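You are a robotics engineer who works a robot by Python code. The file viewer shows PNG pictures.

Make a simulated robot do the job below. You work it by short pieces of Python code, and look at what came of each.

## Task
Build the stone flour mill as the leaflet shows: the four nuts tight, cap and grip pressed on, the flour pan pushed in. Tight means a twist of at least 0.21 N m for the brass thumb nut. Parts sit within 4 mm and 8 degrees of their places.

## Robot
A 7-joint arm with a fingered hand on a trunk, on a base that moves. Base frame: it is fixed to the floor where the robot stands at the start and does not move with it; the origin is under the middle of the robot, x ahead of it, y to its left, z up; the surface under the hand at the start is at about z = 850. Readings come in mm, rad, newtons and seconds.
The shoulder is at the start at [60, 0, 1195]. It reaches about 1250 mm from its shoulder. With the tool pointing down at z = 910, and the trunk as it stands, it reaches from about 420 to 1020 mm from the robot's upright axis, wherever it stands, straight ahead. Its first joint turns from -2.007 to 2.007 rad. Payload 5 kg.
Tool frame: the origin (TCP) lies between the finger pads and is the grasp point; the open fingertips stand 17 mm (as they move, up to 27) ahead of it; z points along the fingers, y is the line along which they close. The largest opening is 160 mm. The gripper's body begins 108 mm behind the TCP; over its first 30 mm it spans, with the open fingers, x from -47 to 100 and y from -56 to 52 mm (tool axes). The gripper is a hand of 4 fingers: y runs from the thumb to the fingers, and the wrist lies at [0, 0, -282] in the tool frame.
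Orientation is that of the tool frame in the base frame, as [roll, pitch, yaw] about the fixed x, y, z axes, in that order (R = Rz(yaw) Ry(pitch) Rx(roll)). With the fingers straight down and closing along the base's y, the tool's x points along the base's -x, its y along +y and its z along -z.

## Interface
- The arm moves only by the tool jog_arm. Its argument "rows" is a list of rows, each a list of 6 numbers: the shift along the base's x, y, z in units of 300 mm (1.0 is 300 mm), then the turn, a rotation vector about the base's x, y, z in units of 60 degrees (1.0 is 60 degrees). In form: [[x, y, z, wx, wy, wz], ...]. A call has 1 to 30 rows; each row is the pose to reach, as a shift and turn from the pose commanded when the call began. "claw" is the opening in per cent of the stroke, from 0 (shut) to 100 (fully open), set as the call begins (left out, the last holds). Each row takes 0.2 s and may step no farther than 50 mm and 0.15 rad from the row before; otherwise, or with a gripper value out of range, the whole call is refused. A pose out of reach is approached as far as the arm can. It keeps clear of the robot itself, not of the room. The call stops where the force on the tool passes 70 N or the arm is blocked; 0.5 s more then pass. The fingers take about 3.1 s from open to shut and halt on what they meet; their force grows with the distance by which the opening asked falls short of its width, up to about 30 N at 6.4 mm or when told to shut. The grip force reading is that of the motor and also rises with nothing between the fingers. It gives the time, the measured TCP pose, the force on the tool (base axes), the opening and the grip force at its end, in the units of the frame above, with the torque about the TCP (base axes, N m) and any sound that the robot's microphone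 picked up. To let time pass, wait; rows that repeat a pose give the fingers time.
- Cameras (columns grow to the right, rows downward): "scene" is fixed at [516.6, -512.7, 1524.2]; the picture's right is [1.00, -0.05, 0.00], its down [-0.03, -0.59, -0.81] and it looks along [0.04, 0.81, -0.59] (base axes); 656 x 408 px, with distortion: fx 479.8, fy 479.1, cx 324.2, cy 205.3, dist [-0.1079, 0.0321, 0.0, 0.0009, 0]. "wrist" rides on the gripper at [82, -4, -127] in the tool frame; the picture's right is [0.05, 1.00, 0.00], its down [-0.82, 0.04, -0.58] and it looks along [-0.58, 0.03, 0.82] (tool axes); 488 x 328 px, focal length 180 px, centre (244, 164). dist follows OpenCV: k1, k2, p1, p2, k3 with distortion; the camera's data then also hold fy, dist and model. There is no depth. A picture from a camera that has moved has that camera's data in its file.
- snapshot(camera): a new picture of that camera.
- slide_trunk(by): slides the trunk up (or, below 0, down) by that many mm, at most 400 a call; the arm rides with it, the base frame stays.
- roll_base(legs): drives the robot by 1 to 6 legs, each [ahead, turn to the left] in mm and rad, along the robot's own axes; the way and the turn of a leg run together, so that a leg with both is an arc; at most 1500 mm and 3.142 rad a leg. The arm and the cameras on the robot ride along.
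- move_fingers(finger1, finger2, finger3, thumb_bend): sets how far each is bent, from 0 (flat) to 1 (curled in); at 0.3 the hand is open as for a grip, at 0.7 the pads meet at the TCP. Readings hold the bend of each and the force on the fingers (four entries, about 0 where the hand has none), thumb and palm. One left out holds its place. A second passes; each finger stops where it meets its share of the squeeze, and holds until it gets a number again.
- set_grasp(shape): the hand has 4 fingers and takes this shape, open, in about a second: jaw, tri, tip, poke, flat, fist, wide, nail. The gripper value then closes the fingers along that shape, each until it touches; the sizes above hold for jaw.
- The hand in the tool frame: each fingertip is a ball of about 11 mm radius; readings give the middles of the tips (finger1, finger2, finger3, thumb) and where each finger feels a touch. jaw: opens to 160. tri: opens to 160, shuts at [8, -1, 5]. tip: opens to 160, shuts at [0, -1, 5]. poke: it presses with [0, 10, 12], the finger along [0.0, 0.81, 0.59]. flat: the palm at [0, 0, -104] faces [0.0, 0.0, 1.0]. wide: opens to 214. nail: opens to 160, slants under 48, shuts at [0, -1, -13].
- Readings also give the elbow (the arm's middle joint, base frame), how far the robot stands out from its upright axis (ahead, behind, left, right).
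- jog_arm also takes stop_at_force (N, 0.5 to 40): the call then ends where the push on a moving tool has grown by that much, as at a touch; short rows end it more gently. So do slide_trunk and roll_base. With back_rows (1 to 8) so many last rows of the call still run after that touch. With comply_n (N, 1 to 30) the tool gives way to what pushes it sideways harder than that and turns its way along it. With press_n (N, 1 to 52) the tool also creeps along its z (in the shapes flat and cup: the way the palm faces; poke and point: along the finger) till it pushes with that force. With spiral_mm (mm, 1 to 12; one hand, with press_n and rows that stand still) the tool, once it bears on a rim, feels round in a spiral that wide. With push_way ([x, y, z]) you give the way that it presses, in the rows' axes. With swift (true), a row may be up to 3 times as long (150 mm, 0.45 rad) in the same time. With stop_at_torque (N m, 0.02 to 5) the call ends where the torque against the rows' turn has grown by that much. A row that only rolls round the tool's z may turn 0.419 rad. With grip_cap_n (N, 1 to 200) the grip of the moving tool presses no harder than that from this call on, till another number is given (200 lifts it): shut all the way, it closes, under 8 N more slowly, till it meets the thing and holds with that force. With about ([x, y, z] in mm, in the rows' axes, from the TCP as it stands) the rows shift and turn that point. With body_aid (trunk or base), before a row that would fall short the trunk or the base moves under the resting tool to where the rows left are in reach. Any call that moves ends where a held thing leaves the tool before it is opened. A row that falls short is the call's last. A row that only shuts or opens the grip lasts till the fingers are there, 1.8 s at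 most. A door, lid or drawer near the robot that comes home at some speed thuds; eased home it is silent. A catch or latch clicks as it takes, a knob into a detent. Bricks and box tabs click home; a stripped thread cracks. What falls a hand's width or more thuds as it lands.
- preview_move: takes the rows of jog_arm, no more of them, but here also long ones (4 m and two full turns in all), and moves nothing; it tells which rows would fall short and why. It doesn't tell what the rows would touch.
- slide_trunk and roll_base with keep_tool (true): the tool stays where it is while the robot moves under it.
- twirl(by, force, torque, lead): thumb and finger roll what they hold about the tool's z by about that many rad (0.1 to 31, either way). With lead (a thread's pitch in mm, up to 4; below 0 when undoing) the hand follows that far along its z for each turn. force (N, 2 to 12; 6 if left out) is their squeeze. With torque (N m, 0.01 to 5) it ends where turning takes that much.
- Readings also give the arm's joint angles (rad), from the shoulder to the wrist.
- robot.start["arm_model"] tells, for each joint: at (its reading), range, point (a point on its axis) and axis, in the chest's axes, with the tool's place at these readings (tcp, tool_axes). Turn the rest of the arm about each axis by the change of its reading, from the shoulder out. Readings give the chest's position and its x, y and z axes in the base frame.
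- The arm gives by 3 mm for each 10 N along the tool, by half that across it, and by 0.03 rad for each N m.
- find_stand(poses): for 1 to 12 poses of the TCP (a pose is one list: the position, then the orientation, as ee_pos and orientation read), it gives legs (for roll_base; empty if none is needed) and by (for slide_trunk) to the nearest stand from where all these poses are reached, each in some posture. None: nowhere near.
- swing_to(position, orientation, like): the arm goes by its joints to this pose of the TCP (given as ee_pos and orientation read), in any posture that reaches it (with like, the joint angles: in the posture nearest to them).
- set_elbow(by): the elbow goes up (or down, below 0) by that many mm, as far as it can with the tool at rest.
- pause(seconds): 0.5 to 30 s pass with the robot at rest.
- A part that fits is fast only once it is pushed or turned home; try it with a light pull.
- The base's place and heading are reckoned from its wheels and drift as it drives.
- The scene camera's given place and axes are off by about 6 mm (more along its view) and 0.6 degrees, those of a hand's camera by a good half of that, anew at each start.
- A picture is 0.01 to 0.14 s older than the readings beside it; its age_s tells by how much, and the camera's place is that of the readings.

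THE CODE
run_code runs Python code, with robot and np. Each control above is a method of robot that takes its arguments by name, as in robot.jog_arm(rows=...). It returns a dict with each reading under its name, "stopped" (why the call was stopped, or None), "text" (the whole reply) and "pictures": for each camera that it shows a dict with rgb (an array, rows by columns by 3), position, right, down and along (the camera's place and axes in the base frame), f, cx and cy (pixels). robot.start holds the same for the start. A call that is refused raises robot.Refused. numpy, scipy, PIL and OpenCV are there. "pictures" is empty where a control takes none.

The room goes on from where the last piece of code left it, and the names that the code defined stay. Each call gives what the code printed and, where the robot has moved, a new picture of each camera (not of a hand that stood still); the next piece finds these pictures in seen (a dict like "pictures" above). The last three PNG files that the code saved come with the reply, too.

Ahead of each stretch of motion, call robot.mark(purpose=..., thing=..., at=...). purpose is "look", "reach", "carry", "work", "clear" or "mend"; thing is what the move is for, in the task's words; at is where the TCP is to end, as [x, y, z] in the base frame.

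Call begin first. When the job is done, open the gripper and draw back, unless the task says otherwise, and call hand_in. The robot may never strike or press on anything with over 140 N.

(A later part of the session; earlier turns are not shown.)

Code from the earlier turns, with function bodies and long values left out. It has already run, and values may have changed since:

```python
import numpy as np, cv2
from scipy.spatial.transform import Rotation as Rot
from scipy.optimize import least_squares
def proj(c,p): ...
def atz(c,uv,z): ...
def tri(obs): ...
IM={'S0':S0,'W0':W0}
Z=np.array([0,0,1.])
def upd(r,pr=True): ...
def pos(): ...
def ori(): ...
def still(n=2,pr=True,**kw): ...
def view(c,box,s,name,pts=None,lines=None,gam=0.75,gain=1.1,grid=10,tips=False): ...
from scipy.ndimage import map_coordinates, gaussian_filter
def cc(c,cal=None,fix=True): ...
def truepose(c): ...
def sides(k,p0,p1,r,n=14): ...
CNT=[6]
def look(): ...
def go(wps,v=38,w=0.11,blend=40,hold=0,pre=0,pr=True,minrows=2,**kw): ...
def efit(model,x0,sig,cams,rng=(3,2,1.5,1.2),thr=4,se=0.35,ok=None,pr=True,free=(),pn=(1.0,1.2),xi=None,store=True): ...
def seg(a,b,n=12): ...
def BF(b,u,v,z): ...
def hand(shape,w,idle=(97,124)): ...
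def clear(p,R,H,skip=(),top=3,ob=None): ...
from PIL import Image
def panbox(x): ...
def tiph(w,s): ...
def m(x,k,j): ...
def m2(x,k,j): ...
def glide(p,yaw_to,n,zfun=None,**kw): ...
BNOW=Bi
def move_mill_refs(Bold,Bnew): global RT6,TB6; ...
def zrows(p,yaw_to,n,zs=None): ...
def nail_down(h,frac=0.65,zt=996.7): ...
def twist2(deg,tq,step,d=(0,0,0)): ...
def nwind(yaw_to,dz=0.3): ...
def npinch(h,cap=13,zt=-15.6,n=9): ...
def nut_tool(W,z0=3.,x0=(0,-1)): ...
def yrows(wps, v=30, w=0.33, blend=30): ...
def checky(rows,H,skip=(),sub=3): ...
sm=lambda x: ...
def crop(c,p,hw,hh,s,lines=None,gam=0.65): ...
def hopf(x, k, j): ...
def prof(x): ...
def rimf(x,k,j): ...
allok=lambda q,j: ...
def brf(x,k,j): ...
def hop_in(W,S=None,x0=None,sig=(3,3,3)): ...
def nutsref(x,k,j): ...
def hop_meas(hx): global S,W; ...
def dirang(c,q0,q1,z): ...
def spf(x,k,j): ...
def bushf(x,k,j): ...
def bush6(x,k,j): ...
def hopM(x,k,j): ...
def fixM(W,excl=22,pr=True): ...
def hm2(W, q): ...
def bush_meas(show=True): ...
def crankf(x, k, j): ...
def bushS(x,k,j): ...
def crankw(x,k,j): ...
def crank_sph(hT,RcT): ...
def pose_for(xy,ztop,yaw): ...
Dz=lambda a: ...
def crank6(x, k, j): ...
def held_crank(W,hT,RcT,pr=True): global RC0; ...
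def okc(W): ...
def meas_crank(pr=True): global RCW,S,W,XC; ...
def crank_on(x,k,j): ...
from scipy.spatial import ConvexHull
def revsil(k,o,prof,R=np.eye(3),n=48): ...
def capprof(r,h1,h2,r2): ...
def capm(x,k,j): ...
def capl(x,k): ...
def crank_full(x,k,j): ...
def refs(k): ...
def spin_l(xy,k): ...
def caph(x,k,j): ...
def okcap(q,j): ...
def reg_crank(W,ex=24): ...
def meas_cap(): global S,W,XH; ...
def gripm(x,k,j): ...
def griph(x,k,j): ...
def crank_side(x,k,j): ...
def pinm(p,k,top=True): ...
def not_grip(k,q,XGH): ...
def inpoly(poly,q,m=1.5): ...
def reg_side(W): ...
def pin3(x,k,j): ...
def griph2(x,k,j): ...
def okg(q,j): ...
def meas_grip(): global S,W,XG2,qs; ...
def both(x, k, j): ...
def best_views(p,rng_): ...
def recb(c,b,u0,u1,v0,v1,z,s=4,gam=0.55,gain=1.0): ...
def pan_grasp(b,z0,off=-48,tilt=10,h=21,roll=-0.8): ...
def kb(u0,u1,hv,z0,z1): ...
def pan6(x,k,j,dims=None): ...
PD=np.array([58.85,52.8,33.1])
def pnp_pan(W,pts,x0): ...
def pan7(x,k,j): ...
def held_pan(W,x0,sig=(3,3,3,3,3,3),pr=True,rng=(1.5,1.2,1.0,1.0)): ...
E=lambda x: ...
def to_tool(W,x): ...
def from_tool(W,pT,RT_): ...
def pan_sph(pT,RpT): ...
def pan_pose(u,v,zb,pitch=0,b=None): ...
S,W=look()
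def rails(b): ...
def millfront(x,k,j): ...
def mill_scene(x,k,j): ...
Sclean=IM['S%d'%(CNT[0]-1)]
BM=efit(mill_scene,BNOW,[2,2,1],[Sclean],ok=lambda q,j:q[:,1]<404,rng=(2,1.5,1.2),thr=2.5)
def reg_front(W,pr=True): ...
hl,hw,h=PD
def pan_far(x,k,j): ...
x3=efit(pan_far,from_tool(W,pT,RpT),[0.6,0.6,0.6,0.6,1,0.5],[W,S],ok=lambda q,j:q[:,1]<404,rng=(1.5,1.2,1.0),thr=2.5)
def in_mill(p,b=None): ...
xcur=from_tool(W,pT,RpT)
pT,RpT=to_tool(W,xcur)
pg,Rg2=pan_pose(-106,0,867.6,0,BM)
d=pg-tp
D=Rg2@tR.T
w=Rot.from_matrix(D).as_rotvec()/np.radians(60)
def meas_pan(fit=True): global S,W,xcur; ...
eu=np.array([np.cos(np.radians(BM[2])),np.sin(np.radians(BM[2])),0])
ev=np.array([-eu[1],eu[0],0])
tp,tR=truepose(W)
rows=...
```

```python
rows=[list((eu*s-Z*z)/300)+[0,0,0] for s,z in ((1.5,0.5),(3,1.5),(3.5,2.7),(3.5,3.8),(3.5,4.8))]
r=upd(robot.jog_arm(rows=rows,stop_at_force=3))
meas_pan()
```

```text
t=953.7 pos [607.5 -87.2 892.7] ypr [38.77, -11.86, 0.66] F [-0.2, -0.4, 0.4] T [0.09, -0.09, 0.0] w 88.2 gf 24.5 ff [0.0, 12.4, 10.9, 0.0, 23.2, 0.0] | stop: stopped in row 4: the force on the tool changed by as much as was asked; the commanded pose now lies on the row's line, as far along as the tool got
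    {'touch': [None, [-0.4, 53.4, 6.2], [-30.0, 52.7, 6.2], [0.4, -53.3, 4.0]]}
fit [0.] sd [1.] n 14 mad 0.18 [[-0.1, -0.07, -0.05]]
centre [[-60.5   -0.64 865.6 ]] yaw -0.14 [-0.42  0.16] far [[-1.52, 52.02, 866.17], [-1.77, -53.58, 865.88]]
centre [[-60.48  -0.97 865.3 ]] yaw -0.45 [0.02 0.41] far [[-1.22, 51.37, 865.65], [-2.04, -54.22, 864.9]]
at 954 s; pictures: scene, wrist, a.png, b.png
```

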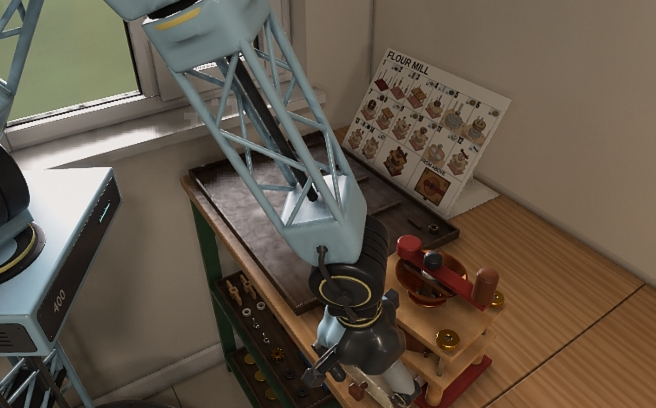

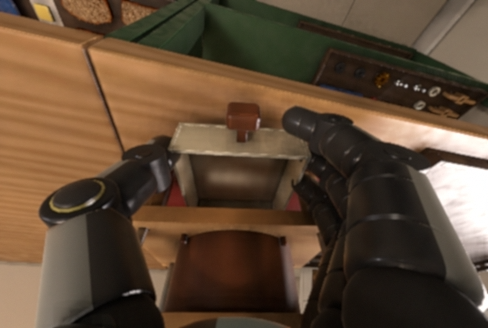

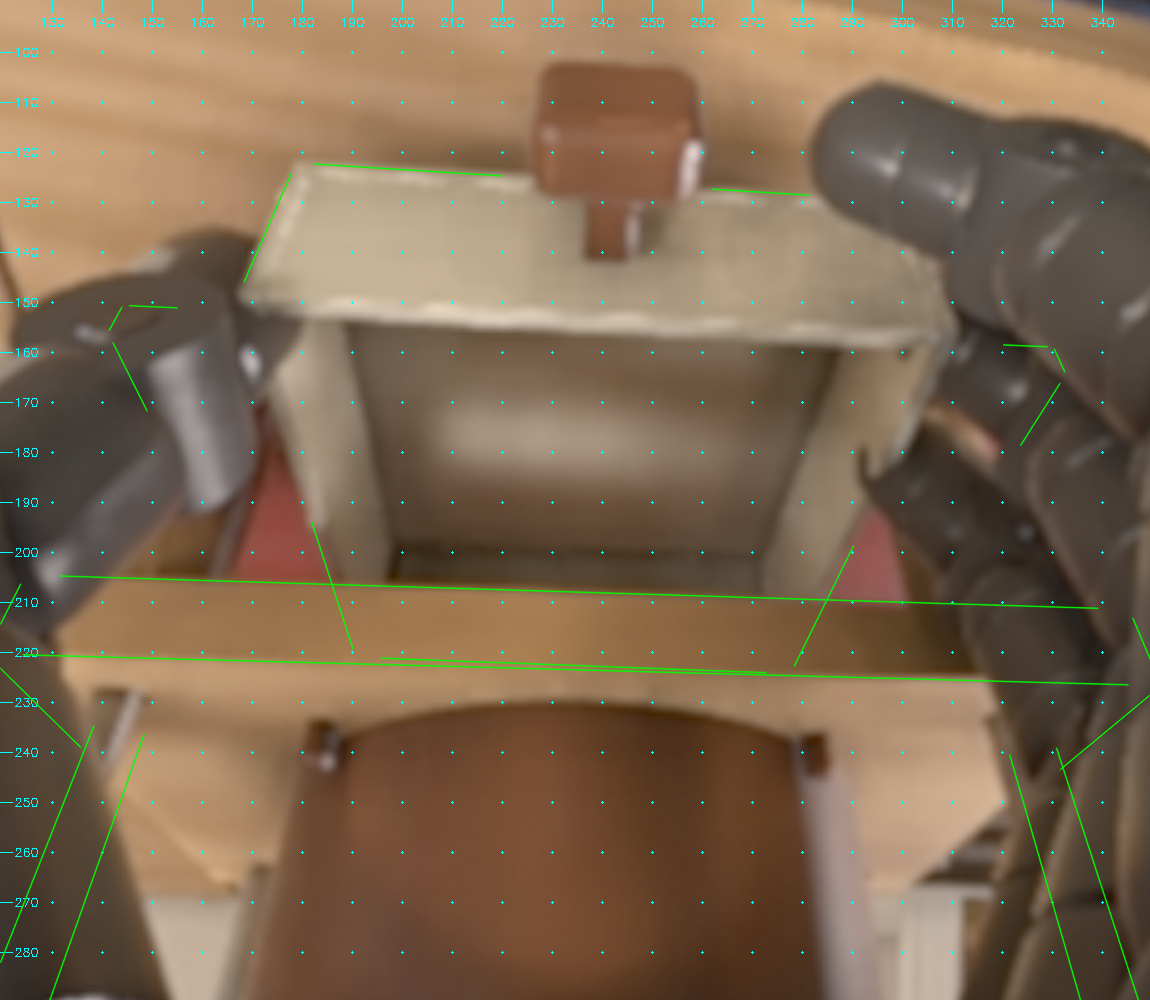

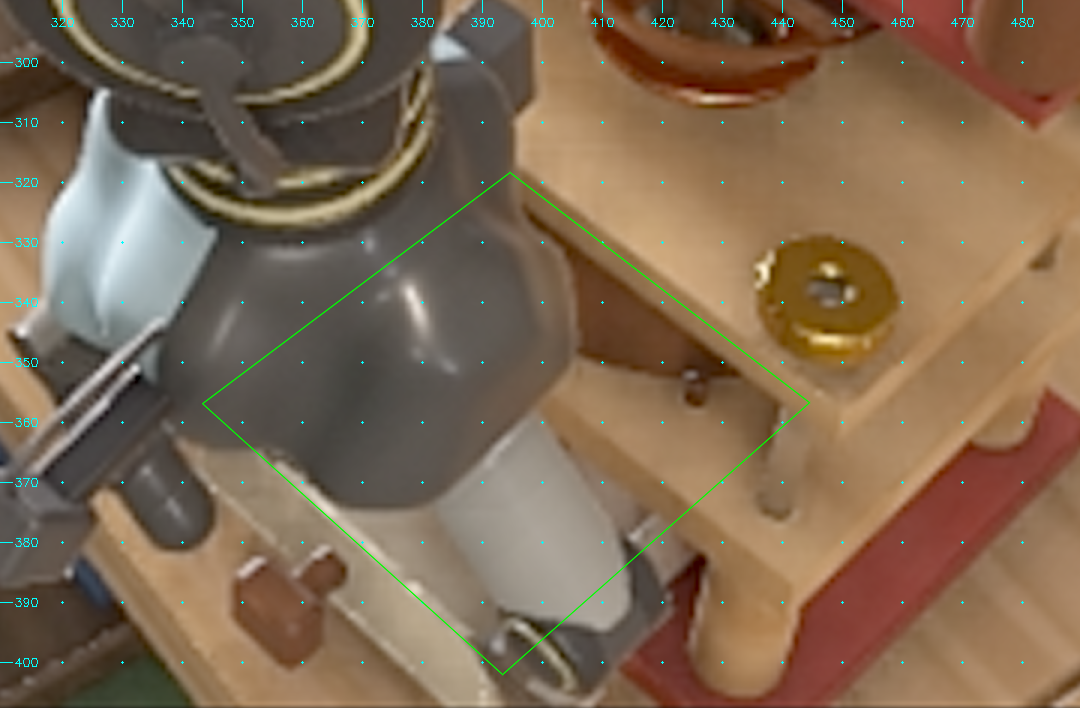

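```python
robot.mark(purpose='reach',thing='flour pan knob',at=(pos()-eu*84-ev*35-Z*9).tolist())
r=upd(robot.jog_arm(rows=[[0]*6]*2,claw=72)); print(r['fingertips'])
if max(r['finger forces'])<0.8:
    rows=[list((-eu*s)/300)+[0,0,0] for s in (4,12,24,38,52,66)]
    r=upd(robot.jog_arm(rows=rows,stop_at_force=4))
S,W=look()
view(W,(120,90,350,290),5,'a.png',gam=0.6,tips=True)
```

```text
t=955.5 pos [607.5 -87.2 892.6] ypr [38.77, -11.69, 0.72] F [-0.05, 0.13, 0.23] T [-0.02, 0.0, 0.0] w 115.7 gf 0.1 ff [0.0, 0.0, 0.1, 0.0, 0.0, 0.1] | stop: None
[[30.2, 67.8, 5.9], [0.2, 68.9, 6.0], [-30.6, 68.8, 6.4], [-0.5, -70.2, 4.0]]
t=958.5 pos [ 556.6 -128.8  891.8] ypr [38.88, -11.63, 0.72] F [-0.4, 0.2, 0.4] T [0.0, -0.04, 0.01] w 115.7 gf 0.0 ff [0.0, 0.0, 0.0, 0.0, 0.0, 0.0] | stop: None
at 959 s; pictures: scene, wrist, a.png
```

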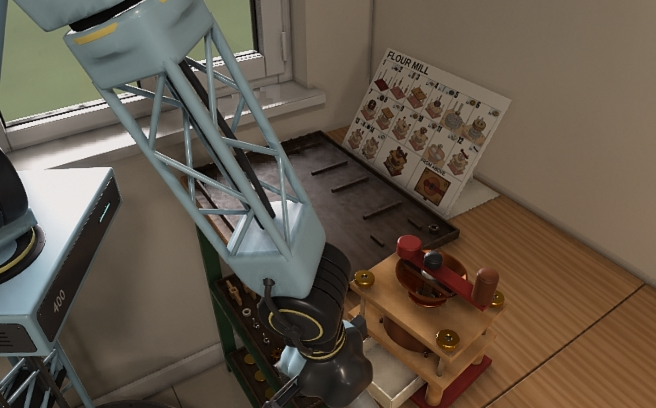

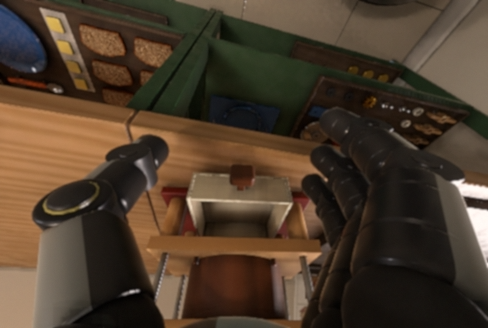

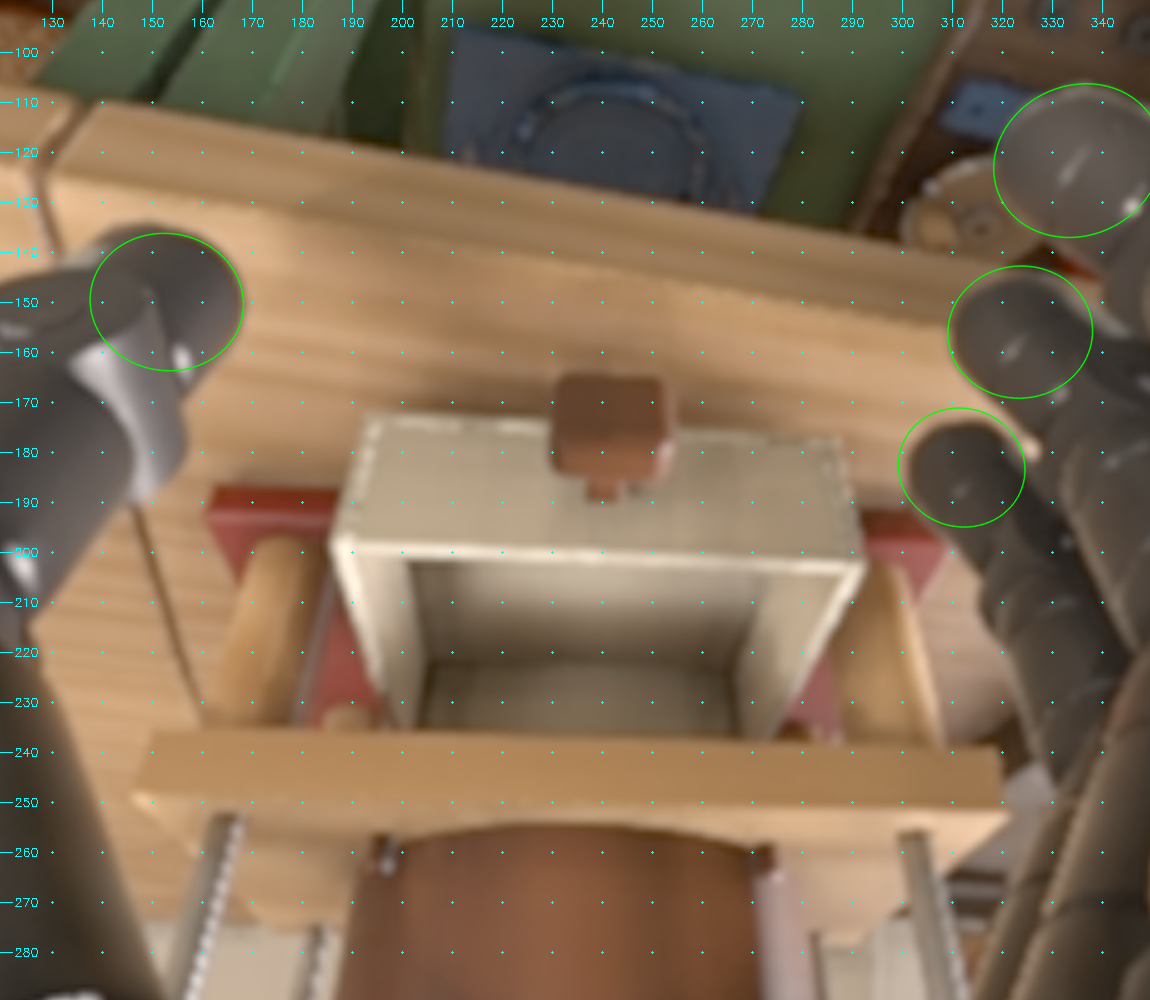

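```python
def reg_front2(W,xx,pr=True):
    W.pop('fix',None); k=cc(W)
    C=np.array([[a*hl,b_*hw,z] for a in (1,-1) for b_ in (1,-1) for z in (0,h)])@E(xx).T+xx[:3]; q=proj(k,C); poly_=q[ConvexHull(q).vertices]
    dk=proj(k,BF(BM,-70,0,916))[1]
    efit(lambda x,k,j:millfront(BM,k,j),[0.],[1.],[W],ok=lambda q,j:(~inpoly(poly_,q,2)|(q[:,1]>dk-3))&(q[:,1]<312)&hm2(W,q),rng=(3,2,1.5,1.2),thr=2.5,free=(0,),pn=(1.5,1.5),pr=pr)
def pan_front(x,k,j):
    R=E(x); o=np.array(x[:3]); P=lambda u,v,z:o+R@np.array([u,v,z],float)
    if j==0: return [seg(P(-hl+3,s*hw,h),P(-10,s*hw,h),12) for s in (1,-1)]+[seg(P(-hl+3,-hw+8,h),P(-hl+3,hw-8,h),20)]+[seg(P(-hl,s*18,0),P(-hl,s*(hw-3),0),10) for s in (1,-1)]+[seg(P(-hl,s*hw,3),P(-hl,s*hw,h-3),8) for s in (1,-1)]
    return [seg(P(-hl+3,-hw,0),P(-15,-hw,0),12),seg(P(-hl+3,-hw+8,h),P(-hl+3,0,h),12)]
xi=np.r_[BF(BM,-60.5,-0.7,863.8),BM[2],0,0]
reg_front2(W,xi)
x4=efit(pan_front,xi,[1.5,1.5,1,1,1,0.5],[W,S],ok=lambda q,j:q[:,1]<404,rng=(2,1.5,1.2,1.0),thr=2.5)
print('centre',in_mill(x4[:3]),x4[3]-BM[2])
view(W,(140,150,330,290),6,'a.png',gam=0.6,lines=pan_front(x4,cc(W),0)+millfront(BM,cc(W),0))
tp,tR=truepose(W); print('tips',in_mill(np.array([tp+tR@t for t in W['tips']])))
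```

```text
fit [0.] sd [1.] n 60 mad 0.24 [[0.8, 0.31, -0.22]]
fit [643.57 -57.43 866.28  37.88  -1.51   0.22] sd [0.41 0.34 0.45 0.38 0.48 0.3 ] n 75 mad 0.18 []
centre [[-62.44   0.65 866.28]] -0.44643318122853515
tips [[-203.32   65.93  880.5 ]
 [-173.93   67.32  886.47]
 [-144.44   66.21  892.52]
 [-171.94  -71.78  886.94]]
at 959 s; pictures: a.png
```

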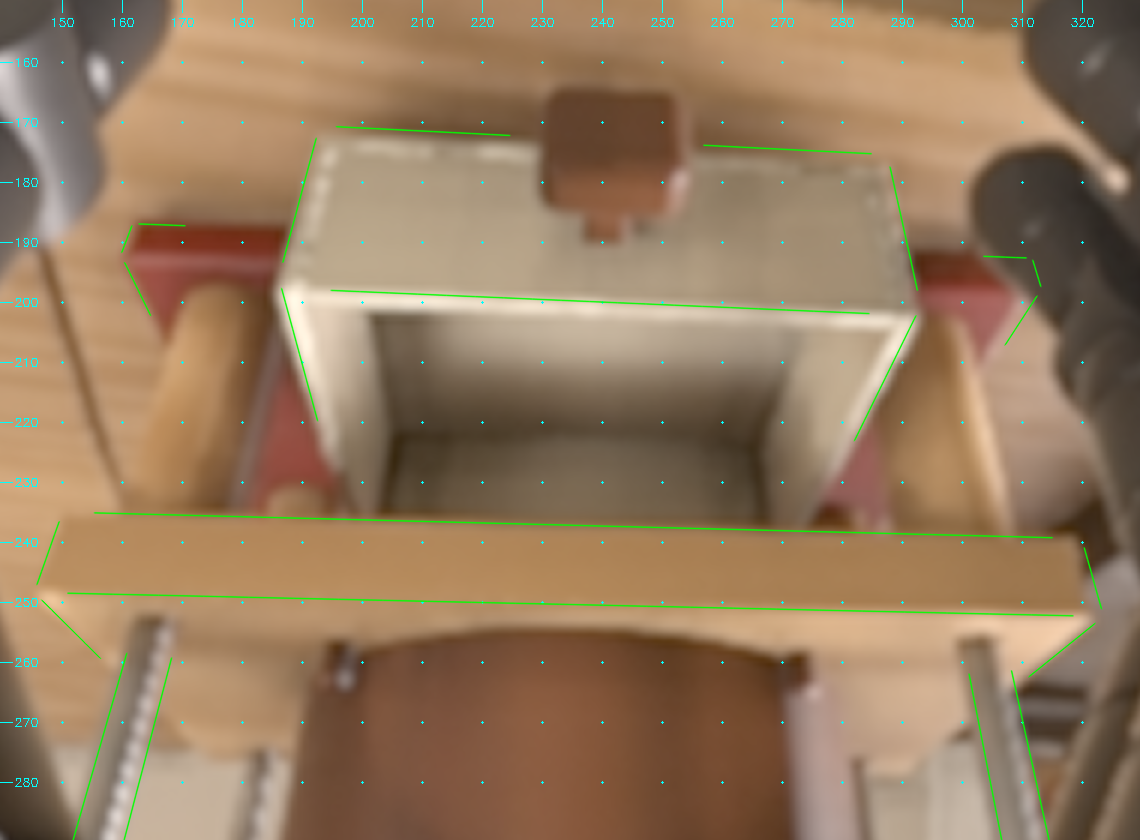

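```python
M=np.array([[-hl,-hw,h],[-hl,hw,h],[-hl,-hw,0],[-hl,hw,0],[hl-3,-hw+3,3],[hl-3,hw-3,3]]); k=cc(W)
pts=np.array([(185.7,197.8),(292.7,202),(194,172.3),(287.5,176.5),(204.5,221.7),(266,223.3)])
s=least_squares(lambda x:(proj(k,x[:3]+M@E(x).T)-pts).ravel(),xi); x4=s.x; print(in_mill(x4[:3]),x4[3]-BM[2],x4[4:],abs(s.fun).max())
def pbox(x): 
    C=lambda z:np.array([[a*hl,b_*hw,z] for a,b_ in ((1,1),(1,-1),(-1,-1),(-1,1),(1,1))])@E(x).T+x[:3]
    return [C(0),C(h)]
a=view(W,(160,150,320,260),6,None,gam=0.6,lines=pbox(x4)+rails(BM)[:4]); b_=view(S,(350,342,450,408),10,None,gam=0.6,lines=pbox(x4)+rails(BM)[2:])
Image.fromarray(np.hstack([a,b_])).save('a.png')
view(S,(350,342,450,408),12,'b.png',gam=0.6)
```

```text
[[-60.3    0.55 865.61]] -0.8036348176405781 [-0.47 -0.17] 1.056113568169792
at 959 s; pictures: a.png, b.png
```

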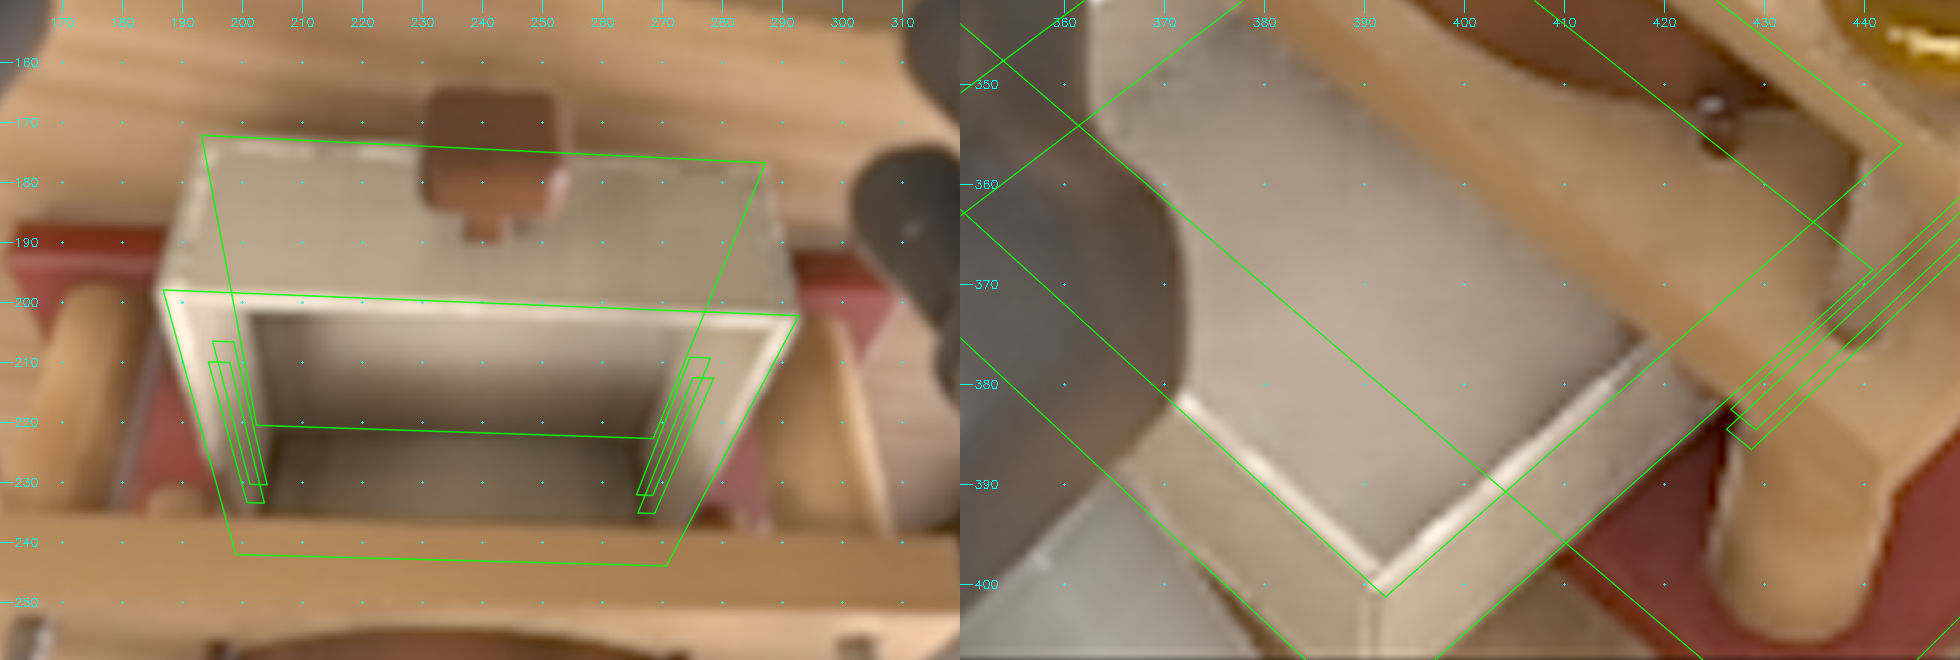

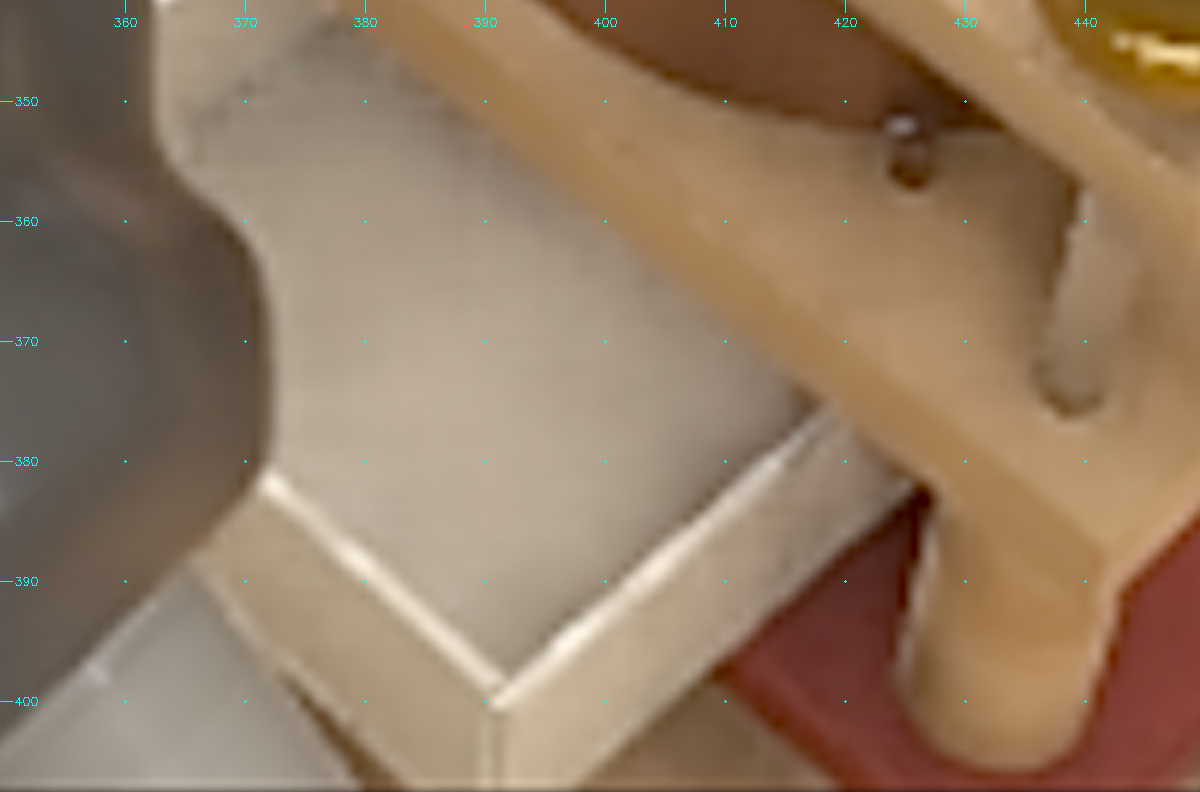

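```python
p0=pos(); tgt=p0-eu*17-ev*32-Z*10.5
wps=[(p0-eu*19-ev*3-Z*4,None),(tgt,None)]
r=go(wps,v=10,blend=[8],claw=30)
S,W=look(); reg_front2(W,x4); tp,tR=truepose(W); T3=in_mill(np.array([tp+tR@t for t in W['tips']])); print(T3)
view(W,(140,110,330,290),5,'a.png',gam=0.6,tips=True,lines=millfront(BM,cc(W),0))
print(clear(tp+eu*72,tR,hand('jaw',48),top=4))
```

```text
t=960.4 pos [ 561.6 -162.9  883.6] ypr [38.71, -11.69, 0.89] F [-0.1, -0.7, -0.2] T [-0.02, 0.04, 0.01] w 48.5 gf 0.1 ff [0.0, 0.0, 0.0, 0.1, 0.1, 0.0] | stop: None
fit [0.] sd [1.] n 75 mad 0.25 [[0.8, 0.89, -0.72]]
[[-219.36    1.04  871.39]
 [-190.46    0.55  876.85]
 [-160.7     0.86  883.52]
 [-190.01  -69.48  878.59]]
[(6.4, 'table', [30, 35, 6]), (11.0, 'base', [-30, 35, 6]), (13.7, 'deck', [-30, 49, -18]), (19.3, 'board', [-62, -10, -126])]
at 960 s; pictures: scene, wrist, a.png
```

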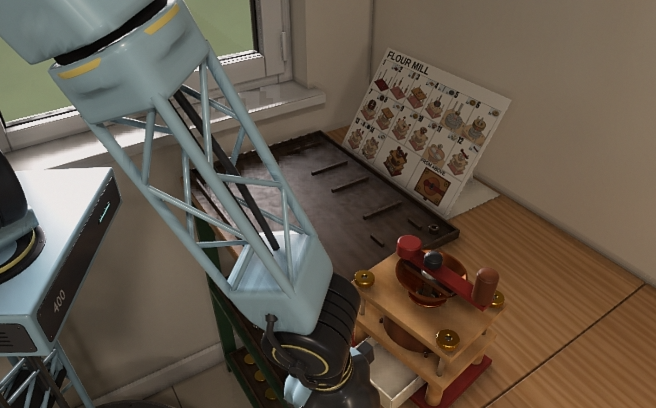

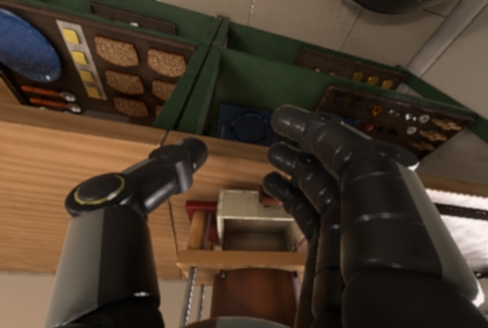

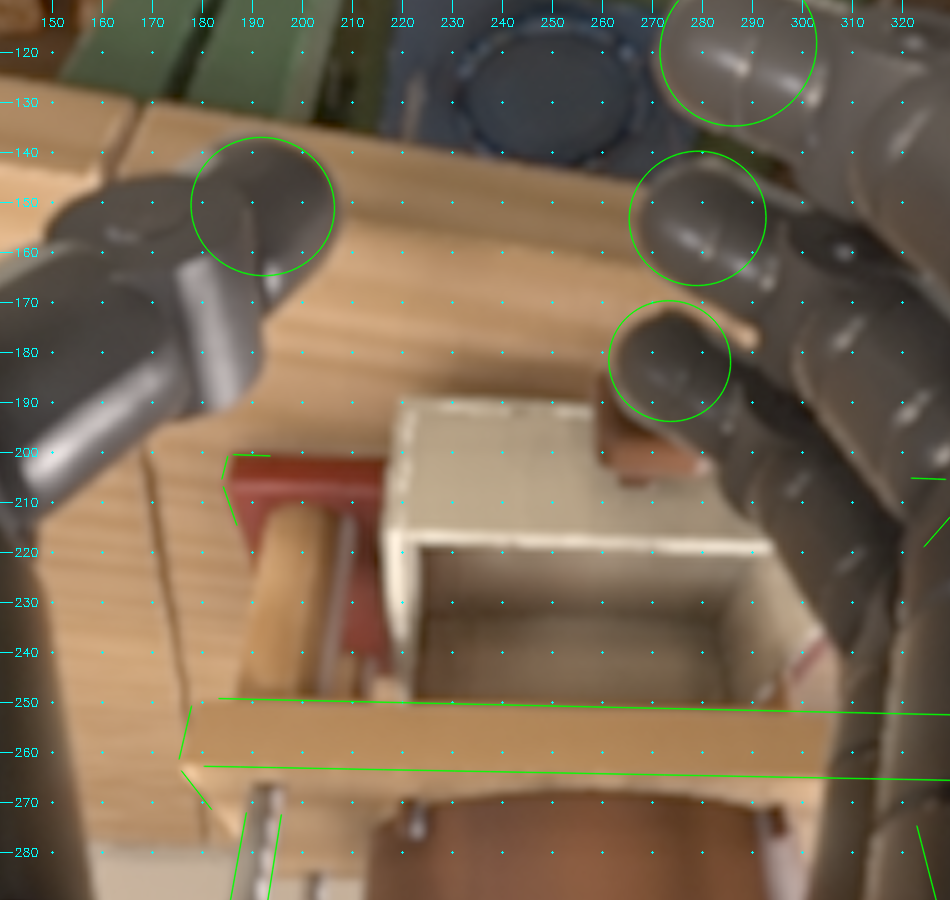

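```python
robot.mark(purpose='work',thing='flour pan',at=(pos()+eu*67).tolist())
ss=[2,5,9,14,19,24,29,34,39,44,49,54,58,61,63.5,65.5,67.5,69.5,71.5,73.5]
r=upd(robot.jog_arm(rows=[list(eu*s/300)+[0,0,0] for s in ss],stop_at_force=4.5))
r=still(2)
S,W=look(); tp=pos(); T3=in_mill(np.array([tp+ori()@t for t in W['tips']])); print(T3)
xh=np.r_[BF(BM,T3[2,0]+10+85,0.5,865),BM[2],0,0]; print('pan centre by finger',in_mill(xh[:3]))
view(W,(140,110,330,290),5,'a.png',gam=0.6,tips=True,lines=millfront(BM,cc(W),0)+pbox(xh))
view(S,(340,300,500,408),7,'b.png',gam=0.6,lines=pbox(xh)+mill_scene(BM,cc(S),0))
```

```text
t=964.7 pos [ 615.5 -121.4  883.1] ypr [38.88, -11.63, 0.78] F [-0.9, -2.4, -0.2] T [0.03, -0.01, 0.04] w 49.1 gf 0.0 ff [0.0, 0.0, 2.2, 0.0, 0.0, 0.1] | stop: stopped in row 19: the force on the tool changed by as much as was asked; the commanded pose now lies on the row's line, as far along as the tool got
    {'touch': [None, None, [-38.6, 34.4, 8.1], None]}
t=965.2 pos [ 615.2 -122.1  882.8] ypr [38.88, -11.63, 0.78] F [-1.45, -2.12, -0.14] T [-0.04, 0.05, 0.06] w 49.8 gf 0.0 ff [0.0, 0.1, 2.6, 0.1, 0.0, 0.0] | stop: None
    {'touch': [None, None, [-38.8, 35.1, 7.7], None]}
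[[-153.37    1.72  871.24]
 [-123.93    1.7   877.5 ]
 [ -95.16    1.98  883.52]
 [-123.74  -68.92  878.87]]
pan centre by finger [[ -0.16   0.5  865.  ]]
at 965 s; pictures: scene, wrist, a.png, b.png
```

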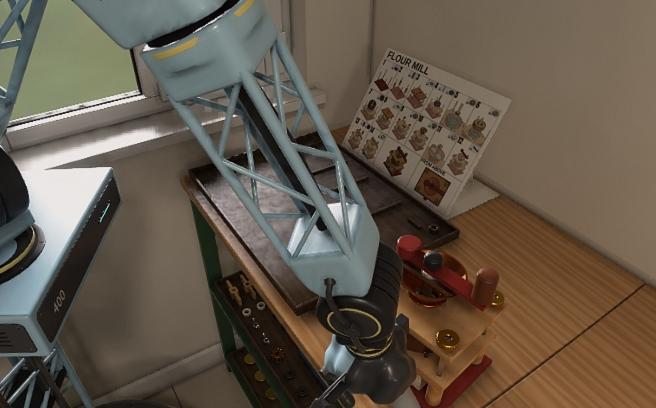

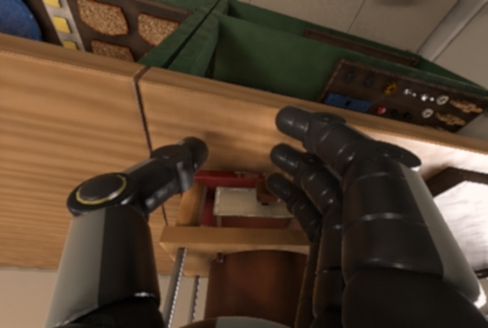

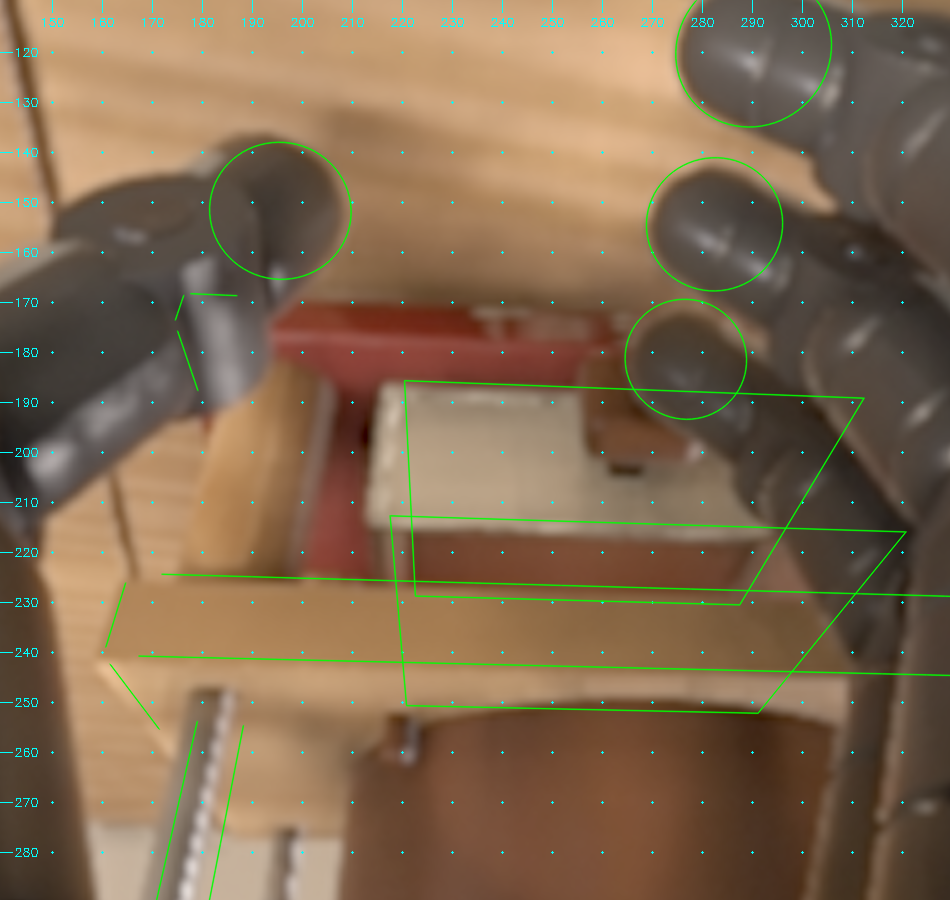

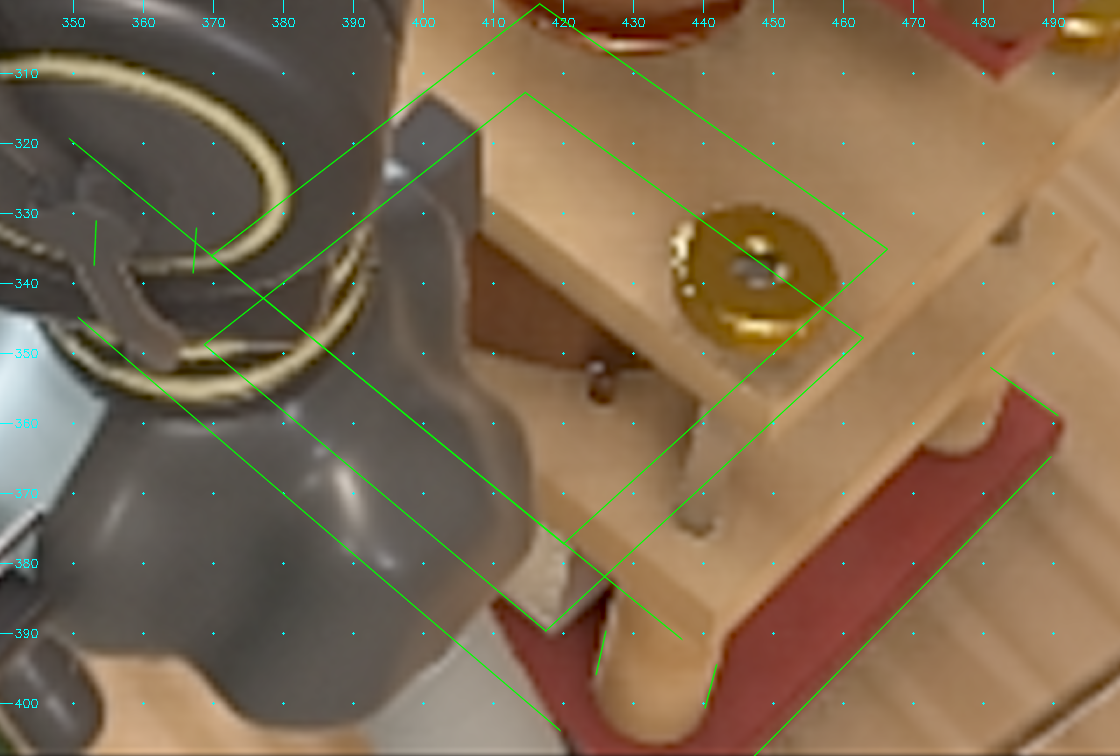

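```python
def millfront2(x,k,j):
    b=x[:3]; L=[seg(BF(b,-70.1,-90,z),BF(b,-70.1,10,z),20) for z in (916.3,930.3)]+[seg(BF(b,-70.1,-95.7,918),BF(b,-70.1,-95.7,929),8),seg(BF(b,-66,-95.7,930.3),BF(b,-40,-95.7,930.3),8)]
    L+=sides(k,BF(b,-54.8,-78.1,936),BF(b,-54.8,-78.1,975),3.9,14)+[seg(BF(b,-74.9,-70,855.5),BF(b,-74.9,-45,855.5),8)]
    return L
W.pop('fix',None)
efit(lambda x,k,j:millfront2(BM,k,j),[0.],[1.],[W],ok=lambda q,j:(q[:,1]<312)&(q[:,0]>160),rng=(3,2,1.5,1.2),thr=2.5,free=(0,),pn=(2,1.5))
pb,e=tri([(cc(W),(215.6,186.0)),(cc(S),(417.6,389.9))]); print('front right bottom corner',in_mill(pb),e)
print('wrist only at z 864.5',in_mill(atz(cc(W),(215.6,186.0),864.5)),'scene only',in_mill(atz(cc(S),(417.6,389.9),864.5)))
a=view(W,(180,160,280,240),9,None,gam=0.6,lines=millfront2(BM,cc(W),0)+[seg(BF(BM,-74.9,-70,863.6),BF(BM,-74.9,0,863.6),4)]); b_=view(S,(400,368,440,404),20,None,gam=0.6)
Image.fromarray(np.hstack([a,b_])).save('a.png')
```

```text
fit [0.] sd [1.] n 79 mad 0.2 [[-1.21, 2.01, -1.1]]
front right bottom corner [[-61.18 -54.29 867.19]] [[0.6, 0.6], [0.1, 0.6]]
wrist only at z 864.5 [[-58.46 -55.33 864.5 ]] scene only [[-58.94 -52.56 864.5 ]]
at 965 s; pictures: a.png
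```

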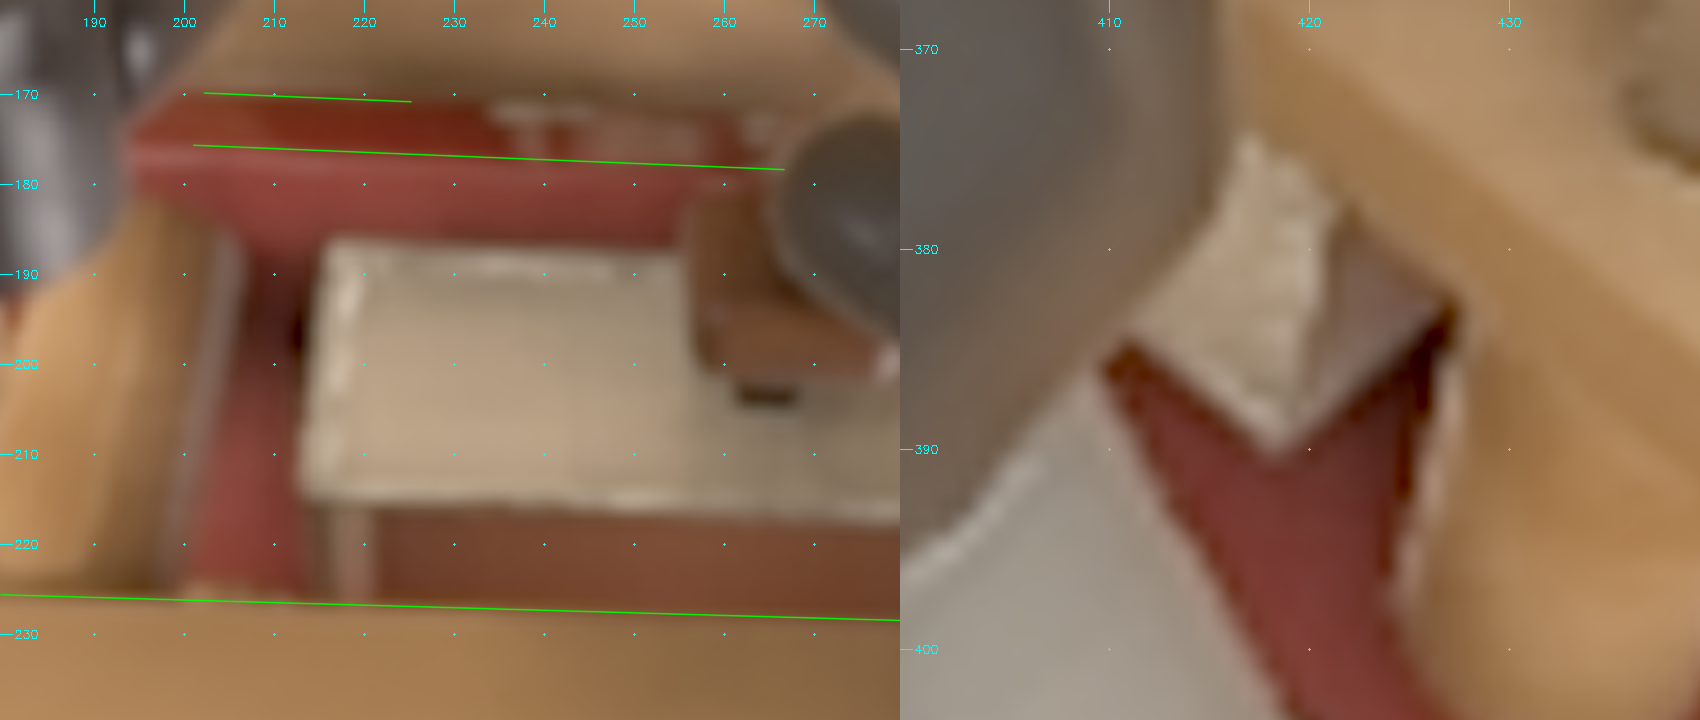

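```python
Sa,Wa=S,W
r=upd(robot.jog_arm(rows=[list(eu*s/300)+[0,0,0] for s in (1,2,3,4,5,6,7)],stop_at_force=4.5))
S,W=look()
def shift(A,B,bx):
    a=A['rgb'][bx[1]:bx[3],bx[0]:bx[2]].astype(np.float32); yy,xx=np.mgrid[bx[1]:bx[3],bx[0]:bx[2]].astype(np.float32)
    f=lambda x:(np.stack([map_coordinates(B['rgb'][...,c],[yy+x[1],xx+x[0]],order=3) for c in range(3)],-1)*x[2]-a).ravel()
    return least_squares(f,[0.01,0.01,1],diff_step=None,x_scale=[1,1,0.1],jac='3-point').x.round(2) if False else minimize(lambda x:(f(x)**2).mean(),[0,0,1],method='Powell').x.round(2)
from scipy.optimize import minimize
print('pan corner',shift(Sa,S,(415,385,424,393)),'base corner',shift(Sa,S,(482,353,496,368)),'nut',shift(Sa,S,(434,327,462,352)))
Image.fromarray(np.hstack([view(c,(400,368,440,404),20,None,gam=0.6) for c in (Sa,S)])).save('a.png')
Image.fromarray(np.hstack([view(c,(180,160,280,240),9,None,gam=0.6) for c in (Wa,W)])).save('b.png')
```

```text
t=966.6 pos [ 615.7 -122.   882.9] ypr [39.22, -11.4, 0.72] F [-0.9, -2.8, -0.5] T [-0.01, -0.03, 0.08] w 49.9 gf 0.1 ff [0.0, 0.0, 2.8, 0.0, 0.1, 0.0] | stop: stopped in row 4: the force on the tool changed by as much as was asked; the commanded pose now lies on the row's line, as far along as the tool got
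    {'touch': [None, None, [-39.5, 34.7, 7.0], None]}
pan corner [0.64 0.15 1.03] base corner [0.   0.01 1.  ] nut [ 0. -0.  1.]
at 967 s; pictures: scene, wrist, a.png, b.png
```

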